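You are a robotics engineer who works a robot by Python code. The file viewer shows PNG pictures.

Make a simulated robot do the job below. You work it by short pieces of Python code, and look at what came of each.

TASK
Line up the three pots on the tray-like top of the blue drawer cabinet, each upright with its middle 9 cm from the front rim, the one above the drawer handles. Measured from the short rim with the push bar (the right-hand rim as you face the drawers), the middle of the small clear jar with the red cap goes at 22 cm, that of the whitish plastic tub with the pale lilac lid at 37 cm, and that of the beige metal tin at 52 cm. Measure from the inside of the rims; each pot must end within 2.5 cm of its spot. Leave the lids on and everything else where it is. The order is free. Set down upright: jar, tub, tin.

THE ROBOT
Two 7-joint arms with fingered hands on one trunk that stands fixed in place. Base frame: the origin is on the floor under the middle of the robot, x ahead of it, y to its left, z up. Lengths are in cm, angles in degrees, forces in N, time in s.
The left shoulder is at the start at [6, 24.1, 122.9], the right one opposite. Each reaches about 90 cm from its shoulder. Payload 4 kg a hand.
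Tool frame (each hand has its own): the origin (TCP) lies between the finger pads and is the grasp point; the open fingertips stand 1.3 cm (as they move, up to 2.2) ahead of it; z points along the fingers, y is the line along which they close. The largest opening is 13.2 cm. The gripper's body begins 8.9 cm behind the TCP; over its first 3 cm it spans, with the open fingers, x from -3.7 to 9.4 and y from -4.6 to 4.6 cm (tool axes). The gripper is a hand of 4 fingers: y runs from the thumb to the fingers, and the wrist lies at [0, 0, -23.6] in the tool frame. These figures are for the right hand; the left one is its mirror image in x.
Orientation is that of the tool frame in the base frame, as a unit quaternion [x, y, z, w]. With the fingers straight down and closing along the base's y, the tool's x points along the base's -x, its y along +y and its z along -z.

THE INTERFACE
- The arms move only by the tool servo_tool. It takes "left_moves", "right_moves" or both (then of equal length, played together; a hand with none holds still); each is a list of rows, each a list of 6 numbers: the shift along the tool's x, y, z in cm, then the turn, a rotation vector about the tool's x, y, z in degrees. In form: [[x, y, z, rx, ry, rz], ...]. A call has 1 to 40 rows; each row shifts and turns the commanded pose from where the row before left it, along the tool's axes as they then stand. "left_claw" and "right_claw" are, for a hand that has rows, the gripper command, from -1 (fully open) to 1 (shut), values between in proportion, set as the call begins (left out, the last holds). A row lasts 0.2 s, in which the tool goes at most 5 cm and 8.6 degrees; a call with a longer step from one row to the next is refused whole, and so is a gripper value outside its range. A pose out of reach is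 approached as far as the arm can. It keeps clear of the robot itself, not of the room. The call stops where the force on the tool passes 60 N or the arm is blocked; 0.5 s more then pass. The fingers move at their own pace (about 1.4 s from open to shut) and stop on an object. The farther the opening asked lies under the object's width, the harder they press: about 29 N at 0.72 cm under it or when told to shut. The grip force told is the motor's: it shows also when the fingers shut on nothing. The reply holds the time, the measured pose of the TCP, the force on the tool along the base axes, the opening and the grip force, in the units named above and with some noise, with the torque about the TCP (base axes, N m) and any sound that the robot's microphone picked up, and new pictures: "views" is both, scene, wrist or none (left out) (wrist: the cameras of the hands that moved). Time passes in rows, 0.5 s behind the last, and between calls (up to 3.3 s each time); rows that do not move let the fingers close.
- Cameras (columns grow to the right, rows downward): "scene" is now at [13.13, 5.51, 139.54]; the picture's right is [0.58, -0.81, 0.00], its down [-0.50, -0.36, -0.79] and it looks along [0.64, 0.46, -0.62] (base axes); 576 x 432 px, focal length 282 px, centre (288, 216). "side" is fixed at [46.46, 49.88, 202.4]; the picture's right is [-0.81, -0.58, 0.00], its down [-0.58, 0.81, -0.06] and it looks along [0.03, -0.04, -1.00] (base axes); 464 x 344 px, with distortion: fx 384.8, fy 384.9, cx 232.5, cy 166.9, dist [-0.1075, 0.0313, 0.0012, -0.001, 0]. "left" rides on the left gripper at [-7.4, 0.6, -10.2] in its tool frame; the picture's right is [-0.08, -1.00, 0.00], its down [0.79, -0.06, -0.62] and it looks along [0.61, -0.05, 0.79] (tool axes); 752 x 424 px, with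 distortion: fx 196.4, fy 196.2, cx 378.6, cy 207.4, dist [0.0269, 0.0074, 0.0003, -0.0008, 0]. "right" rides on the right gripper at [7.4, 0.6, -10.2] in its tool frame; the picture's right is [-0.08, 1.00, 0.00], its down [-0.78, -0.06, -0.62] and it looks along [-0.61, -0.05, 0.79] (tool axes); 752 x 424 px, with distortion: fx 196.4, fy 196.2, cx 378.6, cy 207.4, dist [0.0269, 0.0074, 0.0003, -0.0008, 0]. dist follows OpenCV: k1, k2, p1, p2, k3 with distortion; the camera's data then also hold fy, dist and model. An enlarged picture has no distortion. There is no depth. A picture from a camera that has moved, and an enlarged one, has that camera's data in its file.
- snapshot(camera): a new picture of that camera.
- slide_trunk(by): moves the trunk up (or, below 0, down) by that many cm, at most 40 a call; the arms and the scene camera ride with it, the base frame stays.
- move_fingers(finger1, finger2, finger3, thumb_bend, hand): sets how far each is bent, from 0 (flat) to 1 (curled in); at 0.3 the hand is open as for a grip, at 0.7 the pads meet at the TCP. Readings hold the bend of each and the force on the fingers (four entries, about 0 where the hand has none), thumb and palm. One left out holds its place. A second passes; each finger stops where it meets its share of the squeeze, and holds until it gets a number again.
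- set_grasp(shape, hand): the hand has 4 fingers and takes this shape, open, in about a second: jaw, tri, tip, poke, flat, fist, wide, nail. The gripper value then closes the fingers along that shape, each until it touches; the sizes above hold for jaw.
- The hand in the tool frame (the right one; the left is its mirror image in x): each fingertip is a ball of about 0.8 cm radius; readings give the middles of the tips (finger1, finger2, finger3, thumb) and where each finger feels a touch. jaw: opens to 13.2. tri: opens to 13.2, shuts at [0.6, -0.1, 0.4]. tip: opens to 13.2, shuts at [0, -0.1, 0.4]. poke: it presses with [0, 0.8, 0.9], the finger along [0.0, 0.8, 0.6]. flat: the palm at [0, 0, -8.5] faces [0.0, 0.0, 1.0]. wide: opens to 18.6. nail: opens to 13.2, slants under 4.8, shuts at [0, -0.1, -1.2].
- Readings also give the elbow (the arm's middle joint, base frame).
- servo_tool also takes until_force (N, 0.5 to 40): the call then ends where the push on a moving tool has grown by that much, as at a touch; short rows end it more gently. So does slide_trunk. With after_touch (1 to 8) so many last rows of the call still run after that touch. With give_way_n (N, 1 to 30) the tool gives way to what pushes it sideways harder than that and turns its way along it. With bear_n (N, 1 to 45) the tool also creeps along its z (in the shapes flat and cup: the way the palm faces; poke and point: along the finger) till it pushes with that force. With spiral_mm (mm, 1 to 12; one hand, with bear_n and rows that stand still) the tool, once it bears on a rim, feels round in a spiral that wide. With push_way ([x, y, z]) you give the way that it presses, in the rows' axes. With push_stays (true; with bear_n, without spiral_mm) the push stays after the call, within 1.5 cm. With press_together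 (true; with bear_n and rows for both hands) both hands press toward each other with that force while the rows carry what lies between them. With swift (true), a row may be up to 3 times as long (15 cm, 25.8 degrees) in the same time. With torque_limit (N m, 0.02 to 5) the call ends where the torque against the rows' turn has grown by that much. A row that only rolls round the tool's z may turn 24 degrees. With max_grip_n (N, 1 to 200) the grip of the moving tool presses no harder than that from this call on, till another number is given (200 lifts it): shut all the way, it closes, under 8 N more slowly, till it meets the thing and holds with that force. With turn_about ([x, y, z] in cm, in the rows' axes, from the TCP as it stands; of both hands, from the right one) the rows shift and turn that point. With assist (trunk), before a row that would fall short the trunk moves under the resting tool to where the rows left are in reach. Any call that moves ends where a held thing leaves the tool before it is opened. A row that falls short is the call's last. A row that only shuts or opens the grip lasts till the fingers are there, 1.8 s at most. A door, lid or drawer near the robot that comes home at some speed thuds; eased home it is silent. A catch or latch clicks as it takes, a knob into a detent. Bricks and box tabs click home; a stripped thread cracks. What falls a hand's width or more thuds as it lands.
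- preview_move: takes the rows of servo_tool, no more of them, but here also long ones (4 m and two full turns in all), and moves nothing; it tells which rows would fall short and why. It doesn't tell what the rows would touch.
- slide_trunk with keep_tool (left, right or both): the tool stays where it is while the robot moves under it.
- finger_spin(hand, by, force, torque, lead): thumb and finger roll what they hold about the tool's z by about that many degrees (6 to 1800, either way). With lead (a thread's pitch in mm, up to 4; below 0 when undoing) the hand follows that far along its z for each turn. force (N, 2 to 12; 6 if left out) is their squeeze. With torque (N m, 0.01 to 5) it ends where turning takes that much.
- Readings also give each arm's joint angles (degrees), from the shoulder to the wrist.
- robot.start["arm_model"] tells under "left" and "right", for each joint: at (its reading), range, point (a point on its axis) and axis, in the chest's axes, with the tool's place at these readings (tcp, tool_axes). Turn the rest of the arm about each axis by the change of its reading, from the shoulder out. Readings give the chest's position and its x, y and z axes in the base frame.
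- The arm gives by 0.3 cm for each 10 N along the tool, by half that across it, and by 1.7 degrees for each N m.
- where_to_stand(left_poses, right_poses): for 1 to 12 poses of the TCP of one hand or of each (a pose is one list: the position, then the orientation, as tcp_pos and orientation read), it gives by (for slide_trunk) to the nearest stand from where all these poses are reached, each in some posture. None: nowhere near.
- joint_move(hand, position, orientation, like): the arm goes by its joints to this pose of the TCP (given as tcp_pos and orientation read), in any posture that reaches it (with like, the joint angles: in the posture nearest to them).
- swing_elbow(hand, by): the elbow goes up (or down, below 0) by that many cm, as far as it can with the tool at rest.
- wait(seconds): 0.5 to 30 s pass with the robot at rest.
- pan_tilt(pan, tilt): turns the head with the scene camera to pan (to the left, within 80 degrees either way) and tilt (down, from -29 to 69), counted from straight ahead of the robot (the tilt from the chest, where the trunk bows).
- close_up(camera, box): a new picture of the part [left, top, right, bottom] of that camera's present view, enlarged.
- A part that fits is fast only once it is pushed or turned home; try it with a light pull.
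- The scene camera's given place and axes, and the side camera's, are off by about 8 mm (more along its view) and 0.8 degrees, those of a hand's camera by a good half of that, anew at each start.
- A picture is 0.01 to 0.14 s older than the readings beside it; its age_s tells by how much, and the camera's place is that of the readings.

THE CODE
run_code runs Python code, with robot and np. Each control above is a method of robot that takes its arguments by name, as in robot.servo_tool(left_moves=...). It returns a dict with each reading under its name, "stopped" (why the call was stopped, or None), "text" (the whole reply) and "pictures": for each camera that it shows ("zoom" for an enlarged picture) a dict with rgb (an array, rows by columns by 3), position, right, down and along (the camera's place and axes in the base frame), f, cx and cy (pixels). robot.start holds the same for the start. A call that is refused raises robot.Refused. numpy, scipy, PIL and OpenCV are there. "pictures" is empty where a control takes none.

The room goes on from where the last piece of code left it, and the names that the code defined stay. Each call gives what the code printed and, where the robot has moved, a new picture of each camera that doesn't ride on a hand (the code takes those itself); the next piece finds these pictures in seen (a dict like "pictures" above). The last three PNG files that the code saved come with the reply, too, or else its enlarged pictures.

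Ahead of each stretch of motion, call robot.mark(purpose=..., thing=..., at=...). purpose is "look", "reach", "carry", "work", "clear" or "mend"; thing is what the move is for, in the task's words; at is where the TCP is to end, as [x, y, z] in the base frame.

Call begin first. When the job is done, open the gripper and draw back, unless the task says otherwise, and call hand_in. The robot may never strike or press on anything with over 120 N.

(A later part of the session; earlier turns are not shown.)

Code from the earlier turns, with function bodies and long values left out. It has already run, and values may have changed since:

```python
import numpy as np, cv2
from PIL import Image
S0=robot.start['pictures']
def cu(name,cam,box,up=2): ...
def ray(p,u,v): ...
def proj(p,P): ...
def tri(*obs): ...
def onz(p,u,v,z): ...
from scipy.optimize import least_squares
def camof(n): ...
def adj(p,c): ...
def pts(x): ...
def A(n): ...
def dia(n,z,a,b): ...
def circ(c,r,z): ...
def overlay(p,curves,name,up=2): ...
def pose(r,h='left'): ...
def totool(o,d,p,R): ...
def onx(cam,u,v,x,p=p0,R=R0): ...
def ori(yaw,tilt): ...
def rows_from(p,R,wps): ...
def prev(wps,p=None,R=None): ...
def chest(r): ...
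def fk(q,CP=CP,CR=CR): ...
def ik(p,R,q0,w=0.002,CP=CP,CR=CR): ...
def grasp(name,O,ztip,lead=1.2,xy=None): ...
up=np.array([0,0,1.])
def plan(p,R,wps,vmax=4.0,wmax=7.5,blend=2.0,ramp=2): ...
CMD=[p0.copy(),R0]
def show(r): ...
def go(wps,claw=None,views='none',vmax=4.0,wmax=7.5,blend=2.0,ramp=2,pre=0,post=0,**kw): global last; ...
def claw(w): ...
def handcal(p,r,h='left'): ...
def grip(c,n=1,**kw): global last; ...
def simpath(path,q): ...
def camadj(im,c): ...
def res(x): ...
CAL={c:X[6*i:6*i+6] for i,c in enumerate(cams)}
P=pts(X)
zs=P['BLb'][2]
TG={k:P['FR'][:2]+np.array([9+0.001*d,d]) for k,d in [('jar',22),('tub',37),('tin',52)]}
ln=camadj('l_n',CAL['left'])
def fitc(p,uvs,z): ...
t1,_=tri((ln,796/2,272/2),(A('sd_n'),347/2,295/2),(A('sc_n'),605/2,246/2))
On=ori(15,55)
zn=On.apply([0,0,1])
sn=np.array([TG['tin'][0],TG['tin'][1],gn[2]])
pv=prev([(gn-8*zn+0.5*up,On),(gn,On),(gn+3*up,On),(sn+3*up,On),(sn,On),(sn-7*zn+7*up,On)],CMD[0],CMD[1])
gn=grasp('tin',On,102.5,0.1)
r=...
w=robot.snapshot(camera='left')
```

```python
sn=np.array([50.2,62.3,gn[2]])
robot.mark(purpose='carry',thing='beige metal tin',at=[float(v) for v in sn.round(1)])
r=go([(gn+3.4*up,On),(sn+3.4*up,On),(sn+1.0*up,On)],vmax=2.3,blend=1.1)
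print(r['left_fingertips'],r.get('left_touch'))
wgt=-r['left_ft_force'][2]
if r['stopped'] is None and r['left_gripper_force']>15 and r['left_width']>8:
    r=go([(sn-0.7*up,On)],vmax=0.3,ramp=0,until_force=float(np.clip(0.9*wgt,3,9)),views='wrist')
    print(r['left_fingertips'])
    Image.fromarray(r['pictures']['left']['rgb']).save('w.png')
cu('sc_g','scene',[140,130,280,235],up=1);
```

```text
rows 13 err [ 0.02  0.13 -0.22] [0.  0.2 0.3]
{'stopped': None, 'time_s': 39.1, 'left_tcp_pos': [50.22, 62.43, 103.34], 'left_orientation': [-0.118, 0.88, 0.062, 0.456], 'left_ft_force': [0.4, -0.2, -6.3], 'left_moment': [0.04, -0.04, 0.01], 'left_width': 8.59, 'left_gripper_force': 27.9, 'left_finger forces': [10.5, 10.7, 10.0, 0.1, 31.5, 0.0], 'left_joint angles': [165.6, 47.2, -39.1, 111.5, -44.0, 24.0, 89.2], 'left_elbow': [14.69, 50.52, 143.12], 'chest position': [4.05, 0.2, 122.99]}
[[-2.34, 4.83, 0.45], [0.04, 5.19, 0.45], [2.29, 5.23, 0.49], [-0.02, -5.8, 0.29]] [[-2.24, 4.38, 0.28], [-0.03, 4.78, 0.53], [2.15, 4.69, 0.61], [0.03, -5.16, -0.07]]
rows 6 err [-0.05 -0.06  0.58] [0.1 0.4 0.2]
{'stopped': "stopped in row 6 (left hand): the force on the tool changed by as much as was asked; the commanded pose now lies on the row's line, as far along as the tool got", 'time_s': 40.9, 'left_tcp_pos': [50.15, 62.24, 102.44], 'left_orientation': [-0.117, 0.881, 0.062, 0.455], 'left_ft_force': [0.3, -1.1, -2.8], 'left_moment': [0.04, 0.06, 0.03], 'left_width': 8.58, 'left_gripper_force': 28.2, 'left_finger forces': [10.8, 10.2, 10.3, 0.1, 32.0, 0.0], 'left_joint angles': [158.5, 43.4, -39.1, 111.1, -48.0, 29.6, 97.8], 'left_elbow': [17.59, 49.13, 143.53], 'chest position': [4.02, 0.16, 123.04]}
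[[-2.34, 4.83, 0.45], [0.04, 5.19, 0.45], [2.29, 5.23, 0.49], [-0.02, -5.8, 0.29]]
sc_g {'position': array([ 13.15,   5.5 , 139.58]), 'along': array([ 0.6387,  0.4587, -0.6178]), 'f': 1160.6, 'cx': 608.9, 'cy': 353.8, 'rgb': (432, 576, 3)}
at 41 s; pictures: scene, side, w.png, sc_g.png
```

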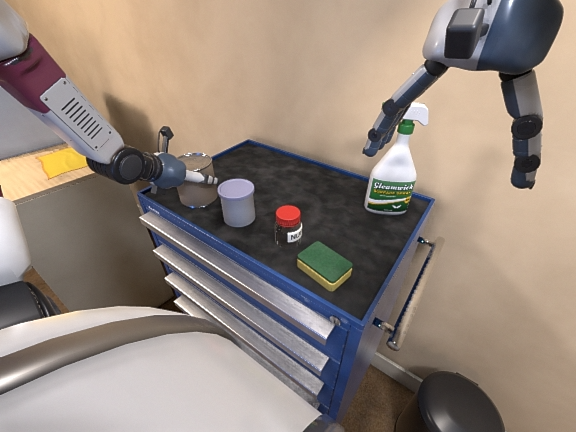

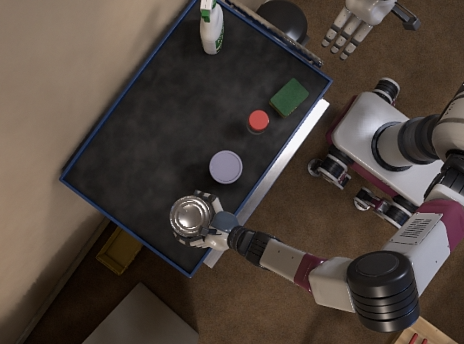

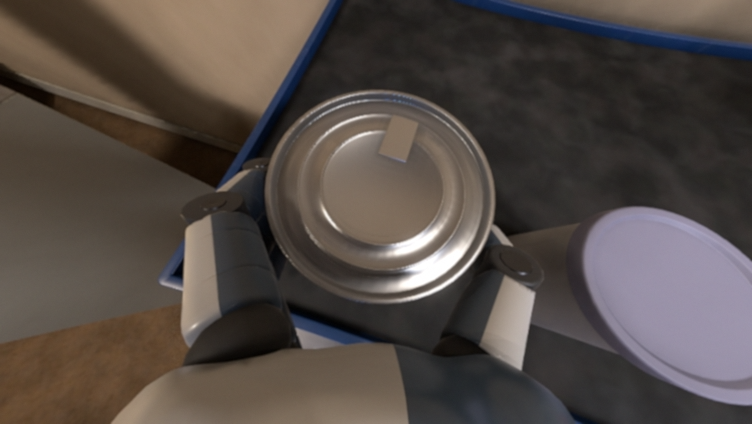

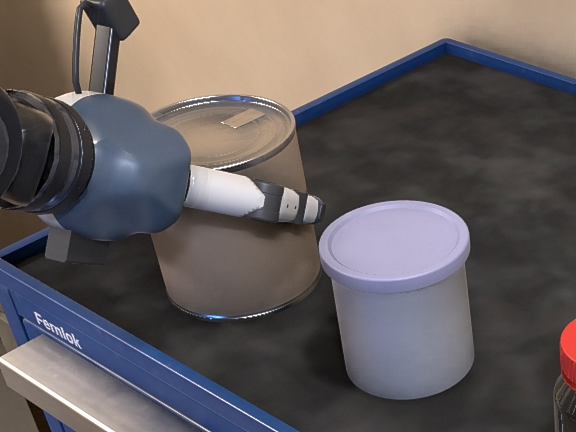

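```python
end=CMD[0]-8*zn+9*up
pv=prev([(end,On)],CMD[0],CMD[1]); print(pv['text'])
if 'every row' not in pv['text']: end=CMD[0]-5*zn+10*up
robot.mark(purpose='clear',thing='beige metal tin',at=[float(v) for v in end.round(1)])
r=grip(-1)
if r['left_width']>12.5:
    r=go([(end,On)],vmax=3.2,views='wrist')
    Image.fromarray(r['pictures']['left']['rgb']).save('w.png')
cu('sd_f','side',[150,60,340,290]);
cu('sc_f','scene',[130,130,370,310]);
```

```text
every row is in reach
left fingertips at the last pose, as now bent (base frame): [[44.2, 65.8, 117.5], [42.8, 65.8, 115.6], [41.5, 65.5, 113.7], [45.5, 55.1, 115.8]]
{'stopped': None, 'time_s': 42.4, 'left_tcp_pos': [50.13, 62.33, 102.47], 'left_orientation': [-0.118, 0.88, 0.061, 0.456], 'left_ft_force': [-0.5, 0.5, 0.2], 'left_moment': [0.0, 0.01, 0.01], 'left_width': 13.2, 'left_gripper_force': 0.1, 'left_finger forces': [0.0, 0.0, 0.1, 0.1, 0.1, 0.0], 'left_joint angles': [158.7, 43.6, -39.3, 111.3, -48.1, 29.8, 97.8], 'left_elbow': [17.57, 49.14, 143.79], 'chest position': [3.99, 0.16, 123.04]}
[[-2.35, 7.45, 0.54], [-0.01, 7.33, 0.48], [2.28, 7.44, 0.57], [-0.03, -7.61, 0.37]] [0.3, 0.3, 0.3, 0.3]
[]
rows 8 err [-0.17  0.23 -0.09] [-0.2 -0.3  0.1]
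{'stopped': None, 'time_s': 44.7, 'left_tcp_pos': [43.65, 60.77, 115.94], 'left_orientation': [-0.117, 0.878, 0.059, 0.46], 'left_ft_force': [-0.1, -0.3, -0.1], 'left_moment': [-0.01, -0.01, 0.01], 'left_width': 13.2, 'left_gripper_force': 0.0, 'left_finger forces': [0.0, 0.0, 0.0, 0.0, 0.1, 0.0], 'left_joint angles': [157.4, 12.0, -62.8, 122.2, -72.4, 51.1, 139.2], 'left_elbow': [21.32, 33.9, 151.78], 'chest position': [4.01, 0.15, 123.01]}
sd_f {'position': array([ 46.46,  49.88, 202.4 ]), 'along': array([ 0.0324, -0.0449, -0.9985]), 'f': 571.7, 'cx': 212.6, 'cy': 161.7, 'rgb': (348, 464, 3)}
sc_f {'position': array([ 13.14,   5.5 , 139.56]), 'along': array([ 0.6388,  0.4587, -0.6177]), 'f': 677.0, 'cx': 379.2, 'cy': 206.4, 'rgb': (432, 576, 3)}
at 45 s; pictures: scene, side, w.png, sd_f.png, sc_f.png
```

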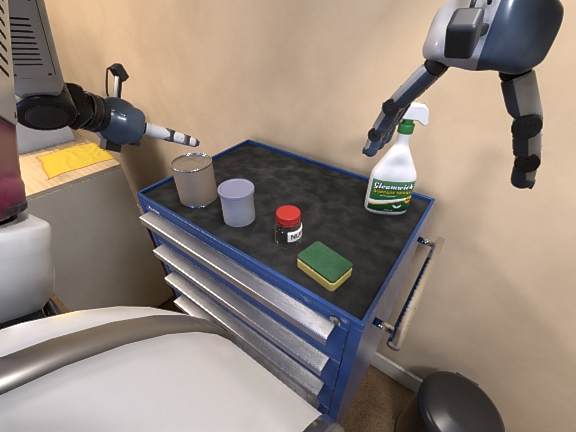

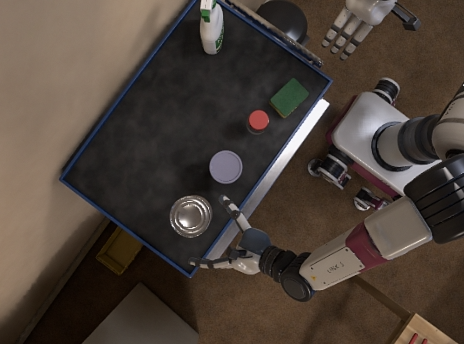

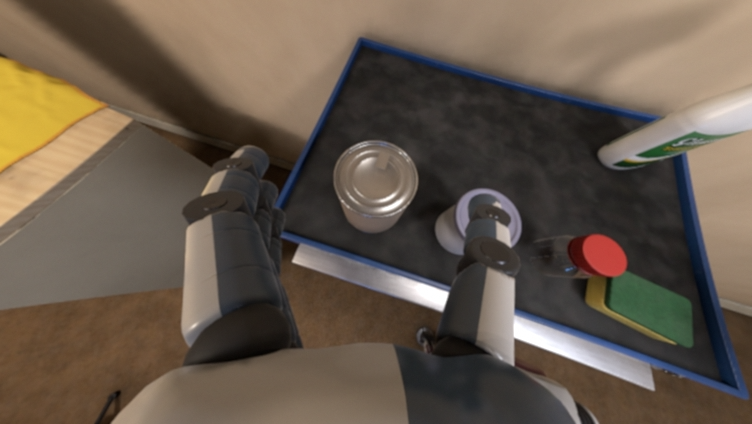

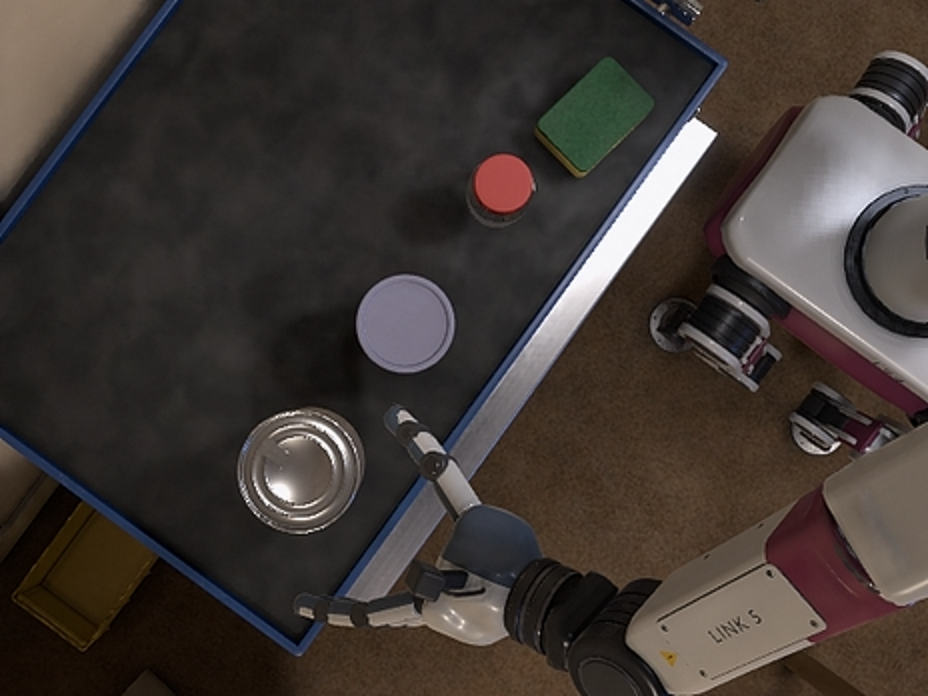

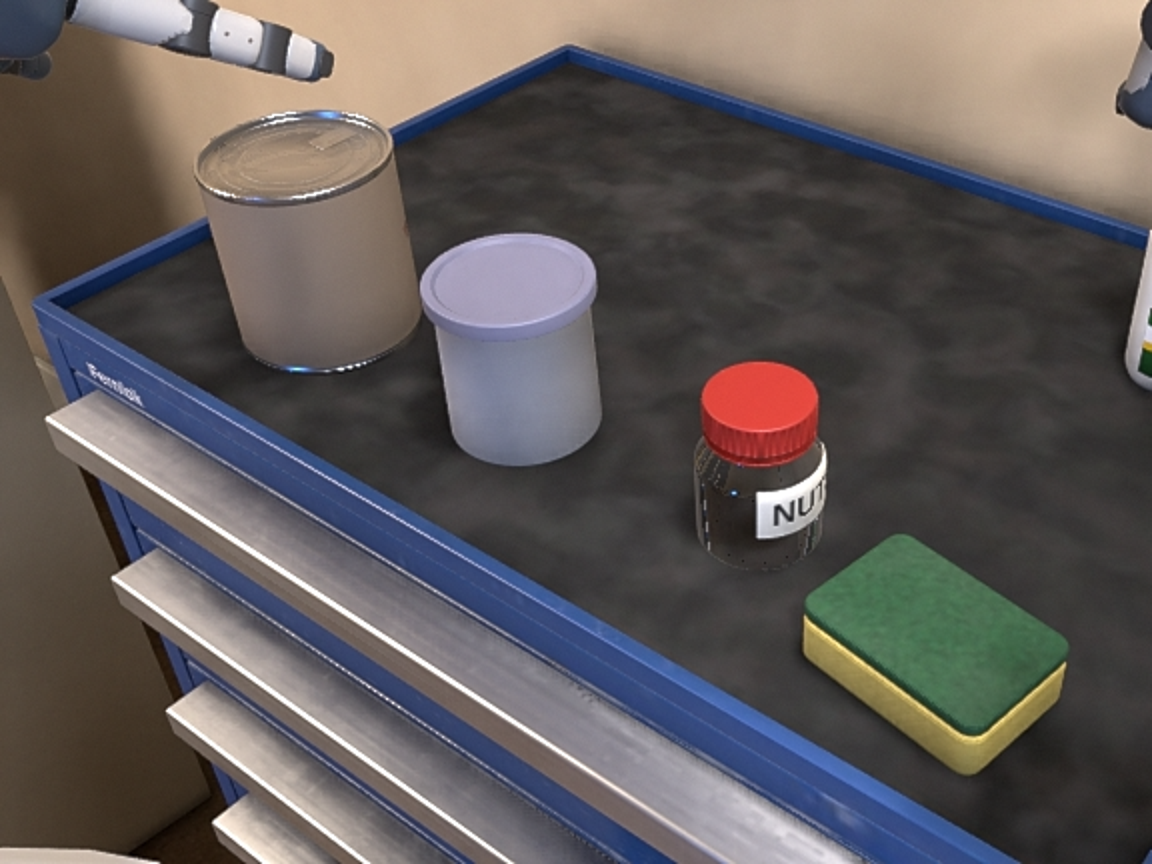

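```python
FR=onz(A('sd_f'),719/2,64/2,P['FR'][2]); FL=onz(A('sd_f'),299/2,644/2,P['FR'][2]); print(FR,FL)
ey=(P['FL']-P['FR']);ey/=np.linalg.norm(ey);ex=np.array([ey[1],-ey[0],0])
for n,a,b in [('jar',(503,182),(760,396)),('tub',(405,323),(509,279)),('tin',(299,472),(294,156))]:
    Xn,e=tri((A('sd_f'),a[0]/2,a[1]/2),(A('sc_f'),b[0]/2,b[1]/2))
    print(n,Xn,e,'from front',round((Xn-P['FR'])@ex,2),'from right',round((Xn-P['FR'])@ey,2),'top was',P[n][2].round(2))
a=S0['side']['rgb'].astype(float);b=seen['side']['rgb'].astype(float)
Image.fromarray(((a+b)/2).astype(np.uint8)).resize((928,688)).save('blend.png')
```

```text
[41.13656158 10.03785622 96.84913746] [41.20060262 76.13153143 96.84913746]
jar [ 50.61  32.21 103.95] [0.05, 0.05] from front 9.4 from right 22.09 top was 103.97
tub [ 50.28  47.06 104.59] [0.01, 0.01] from front 9.06 from right 36.94 top was 104.62
tin [ 50.08  62.29 106.61] [0.04, 0.04] from front 8.85 from right 52.17 top was 106.67
at 45 s; pictures: blend.png
```

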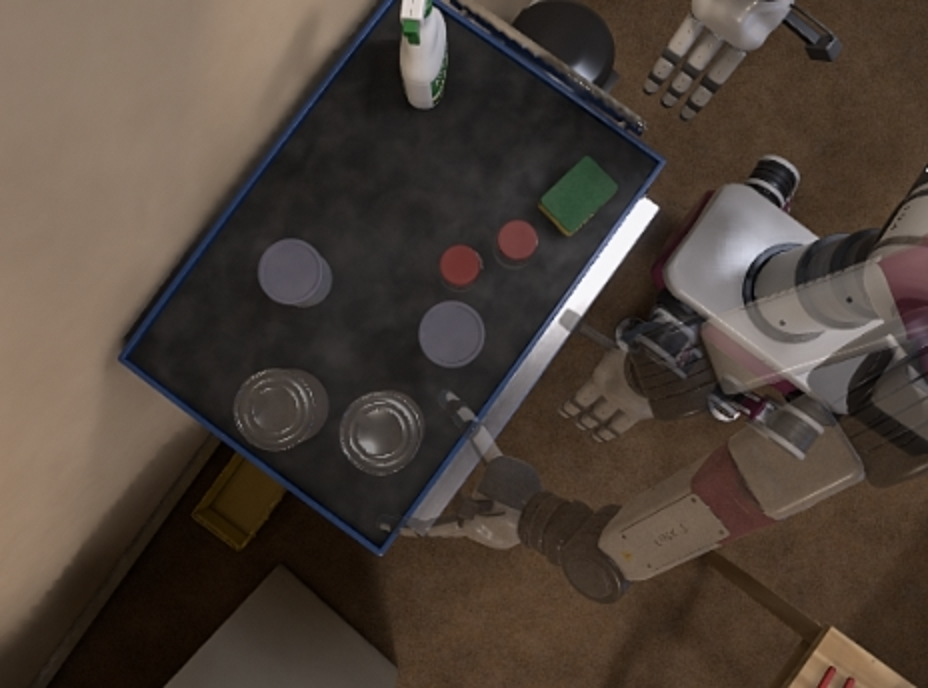

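Request:
hand_in()

```text
Handed in.
```

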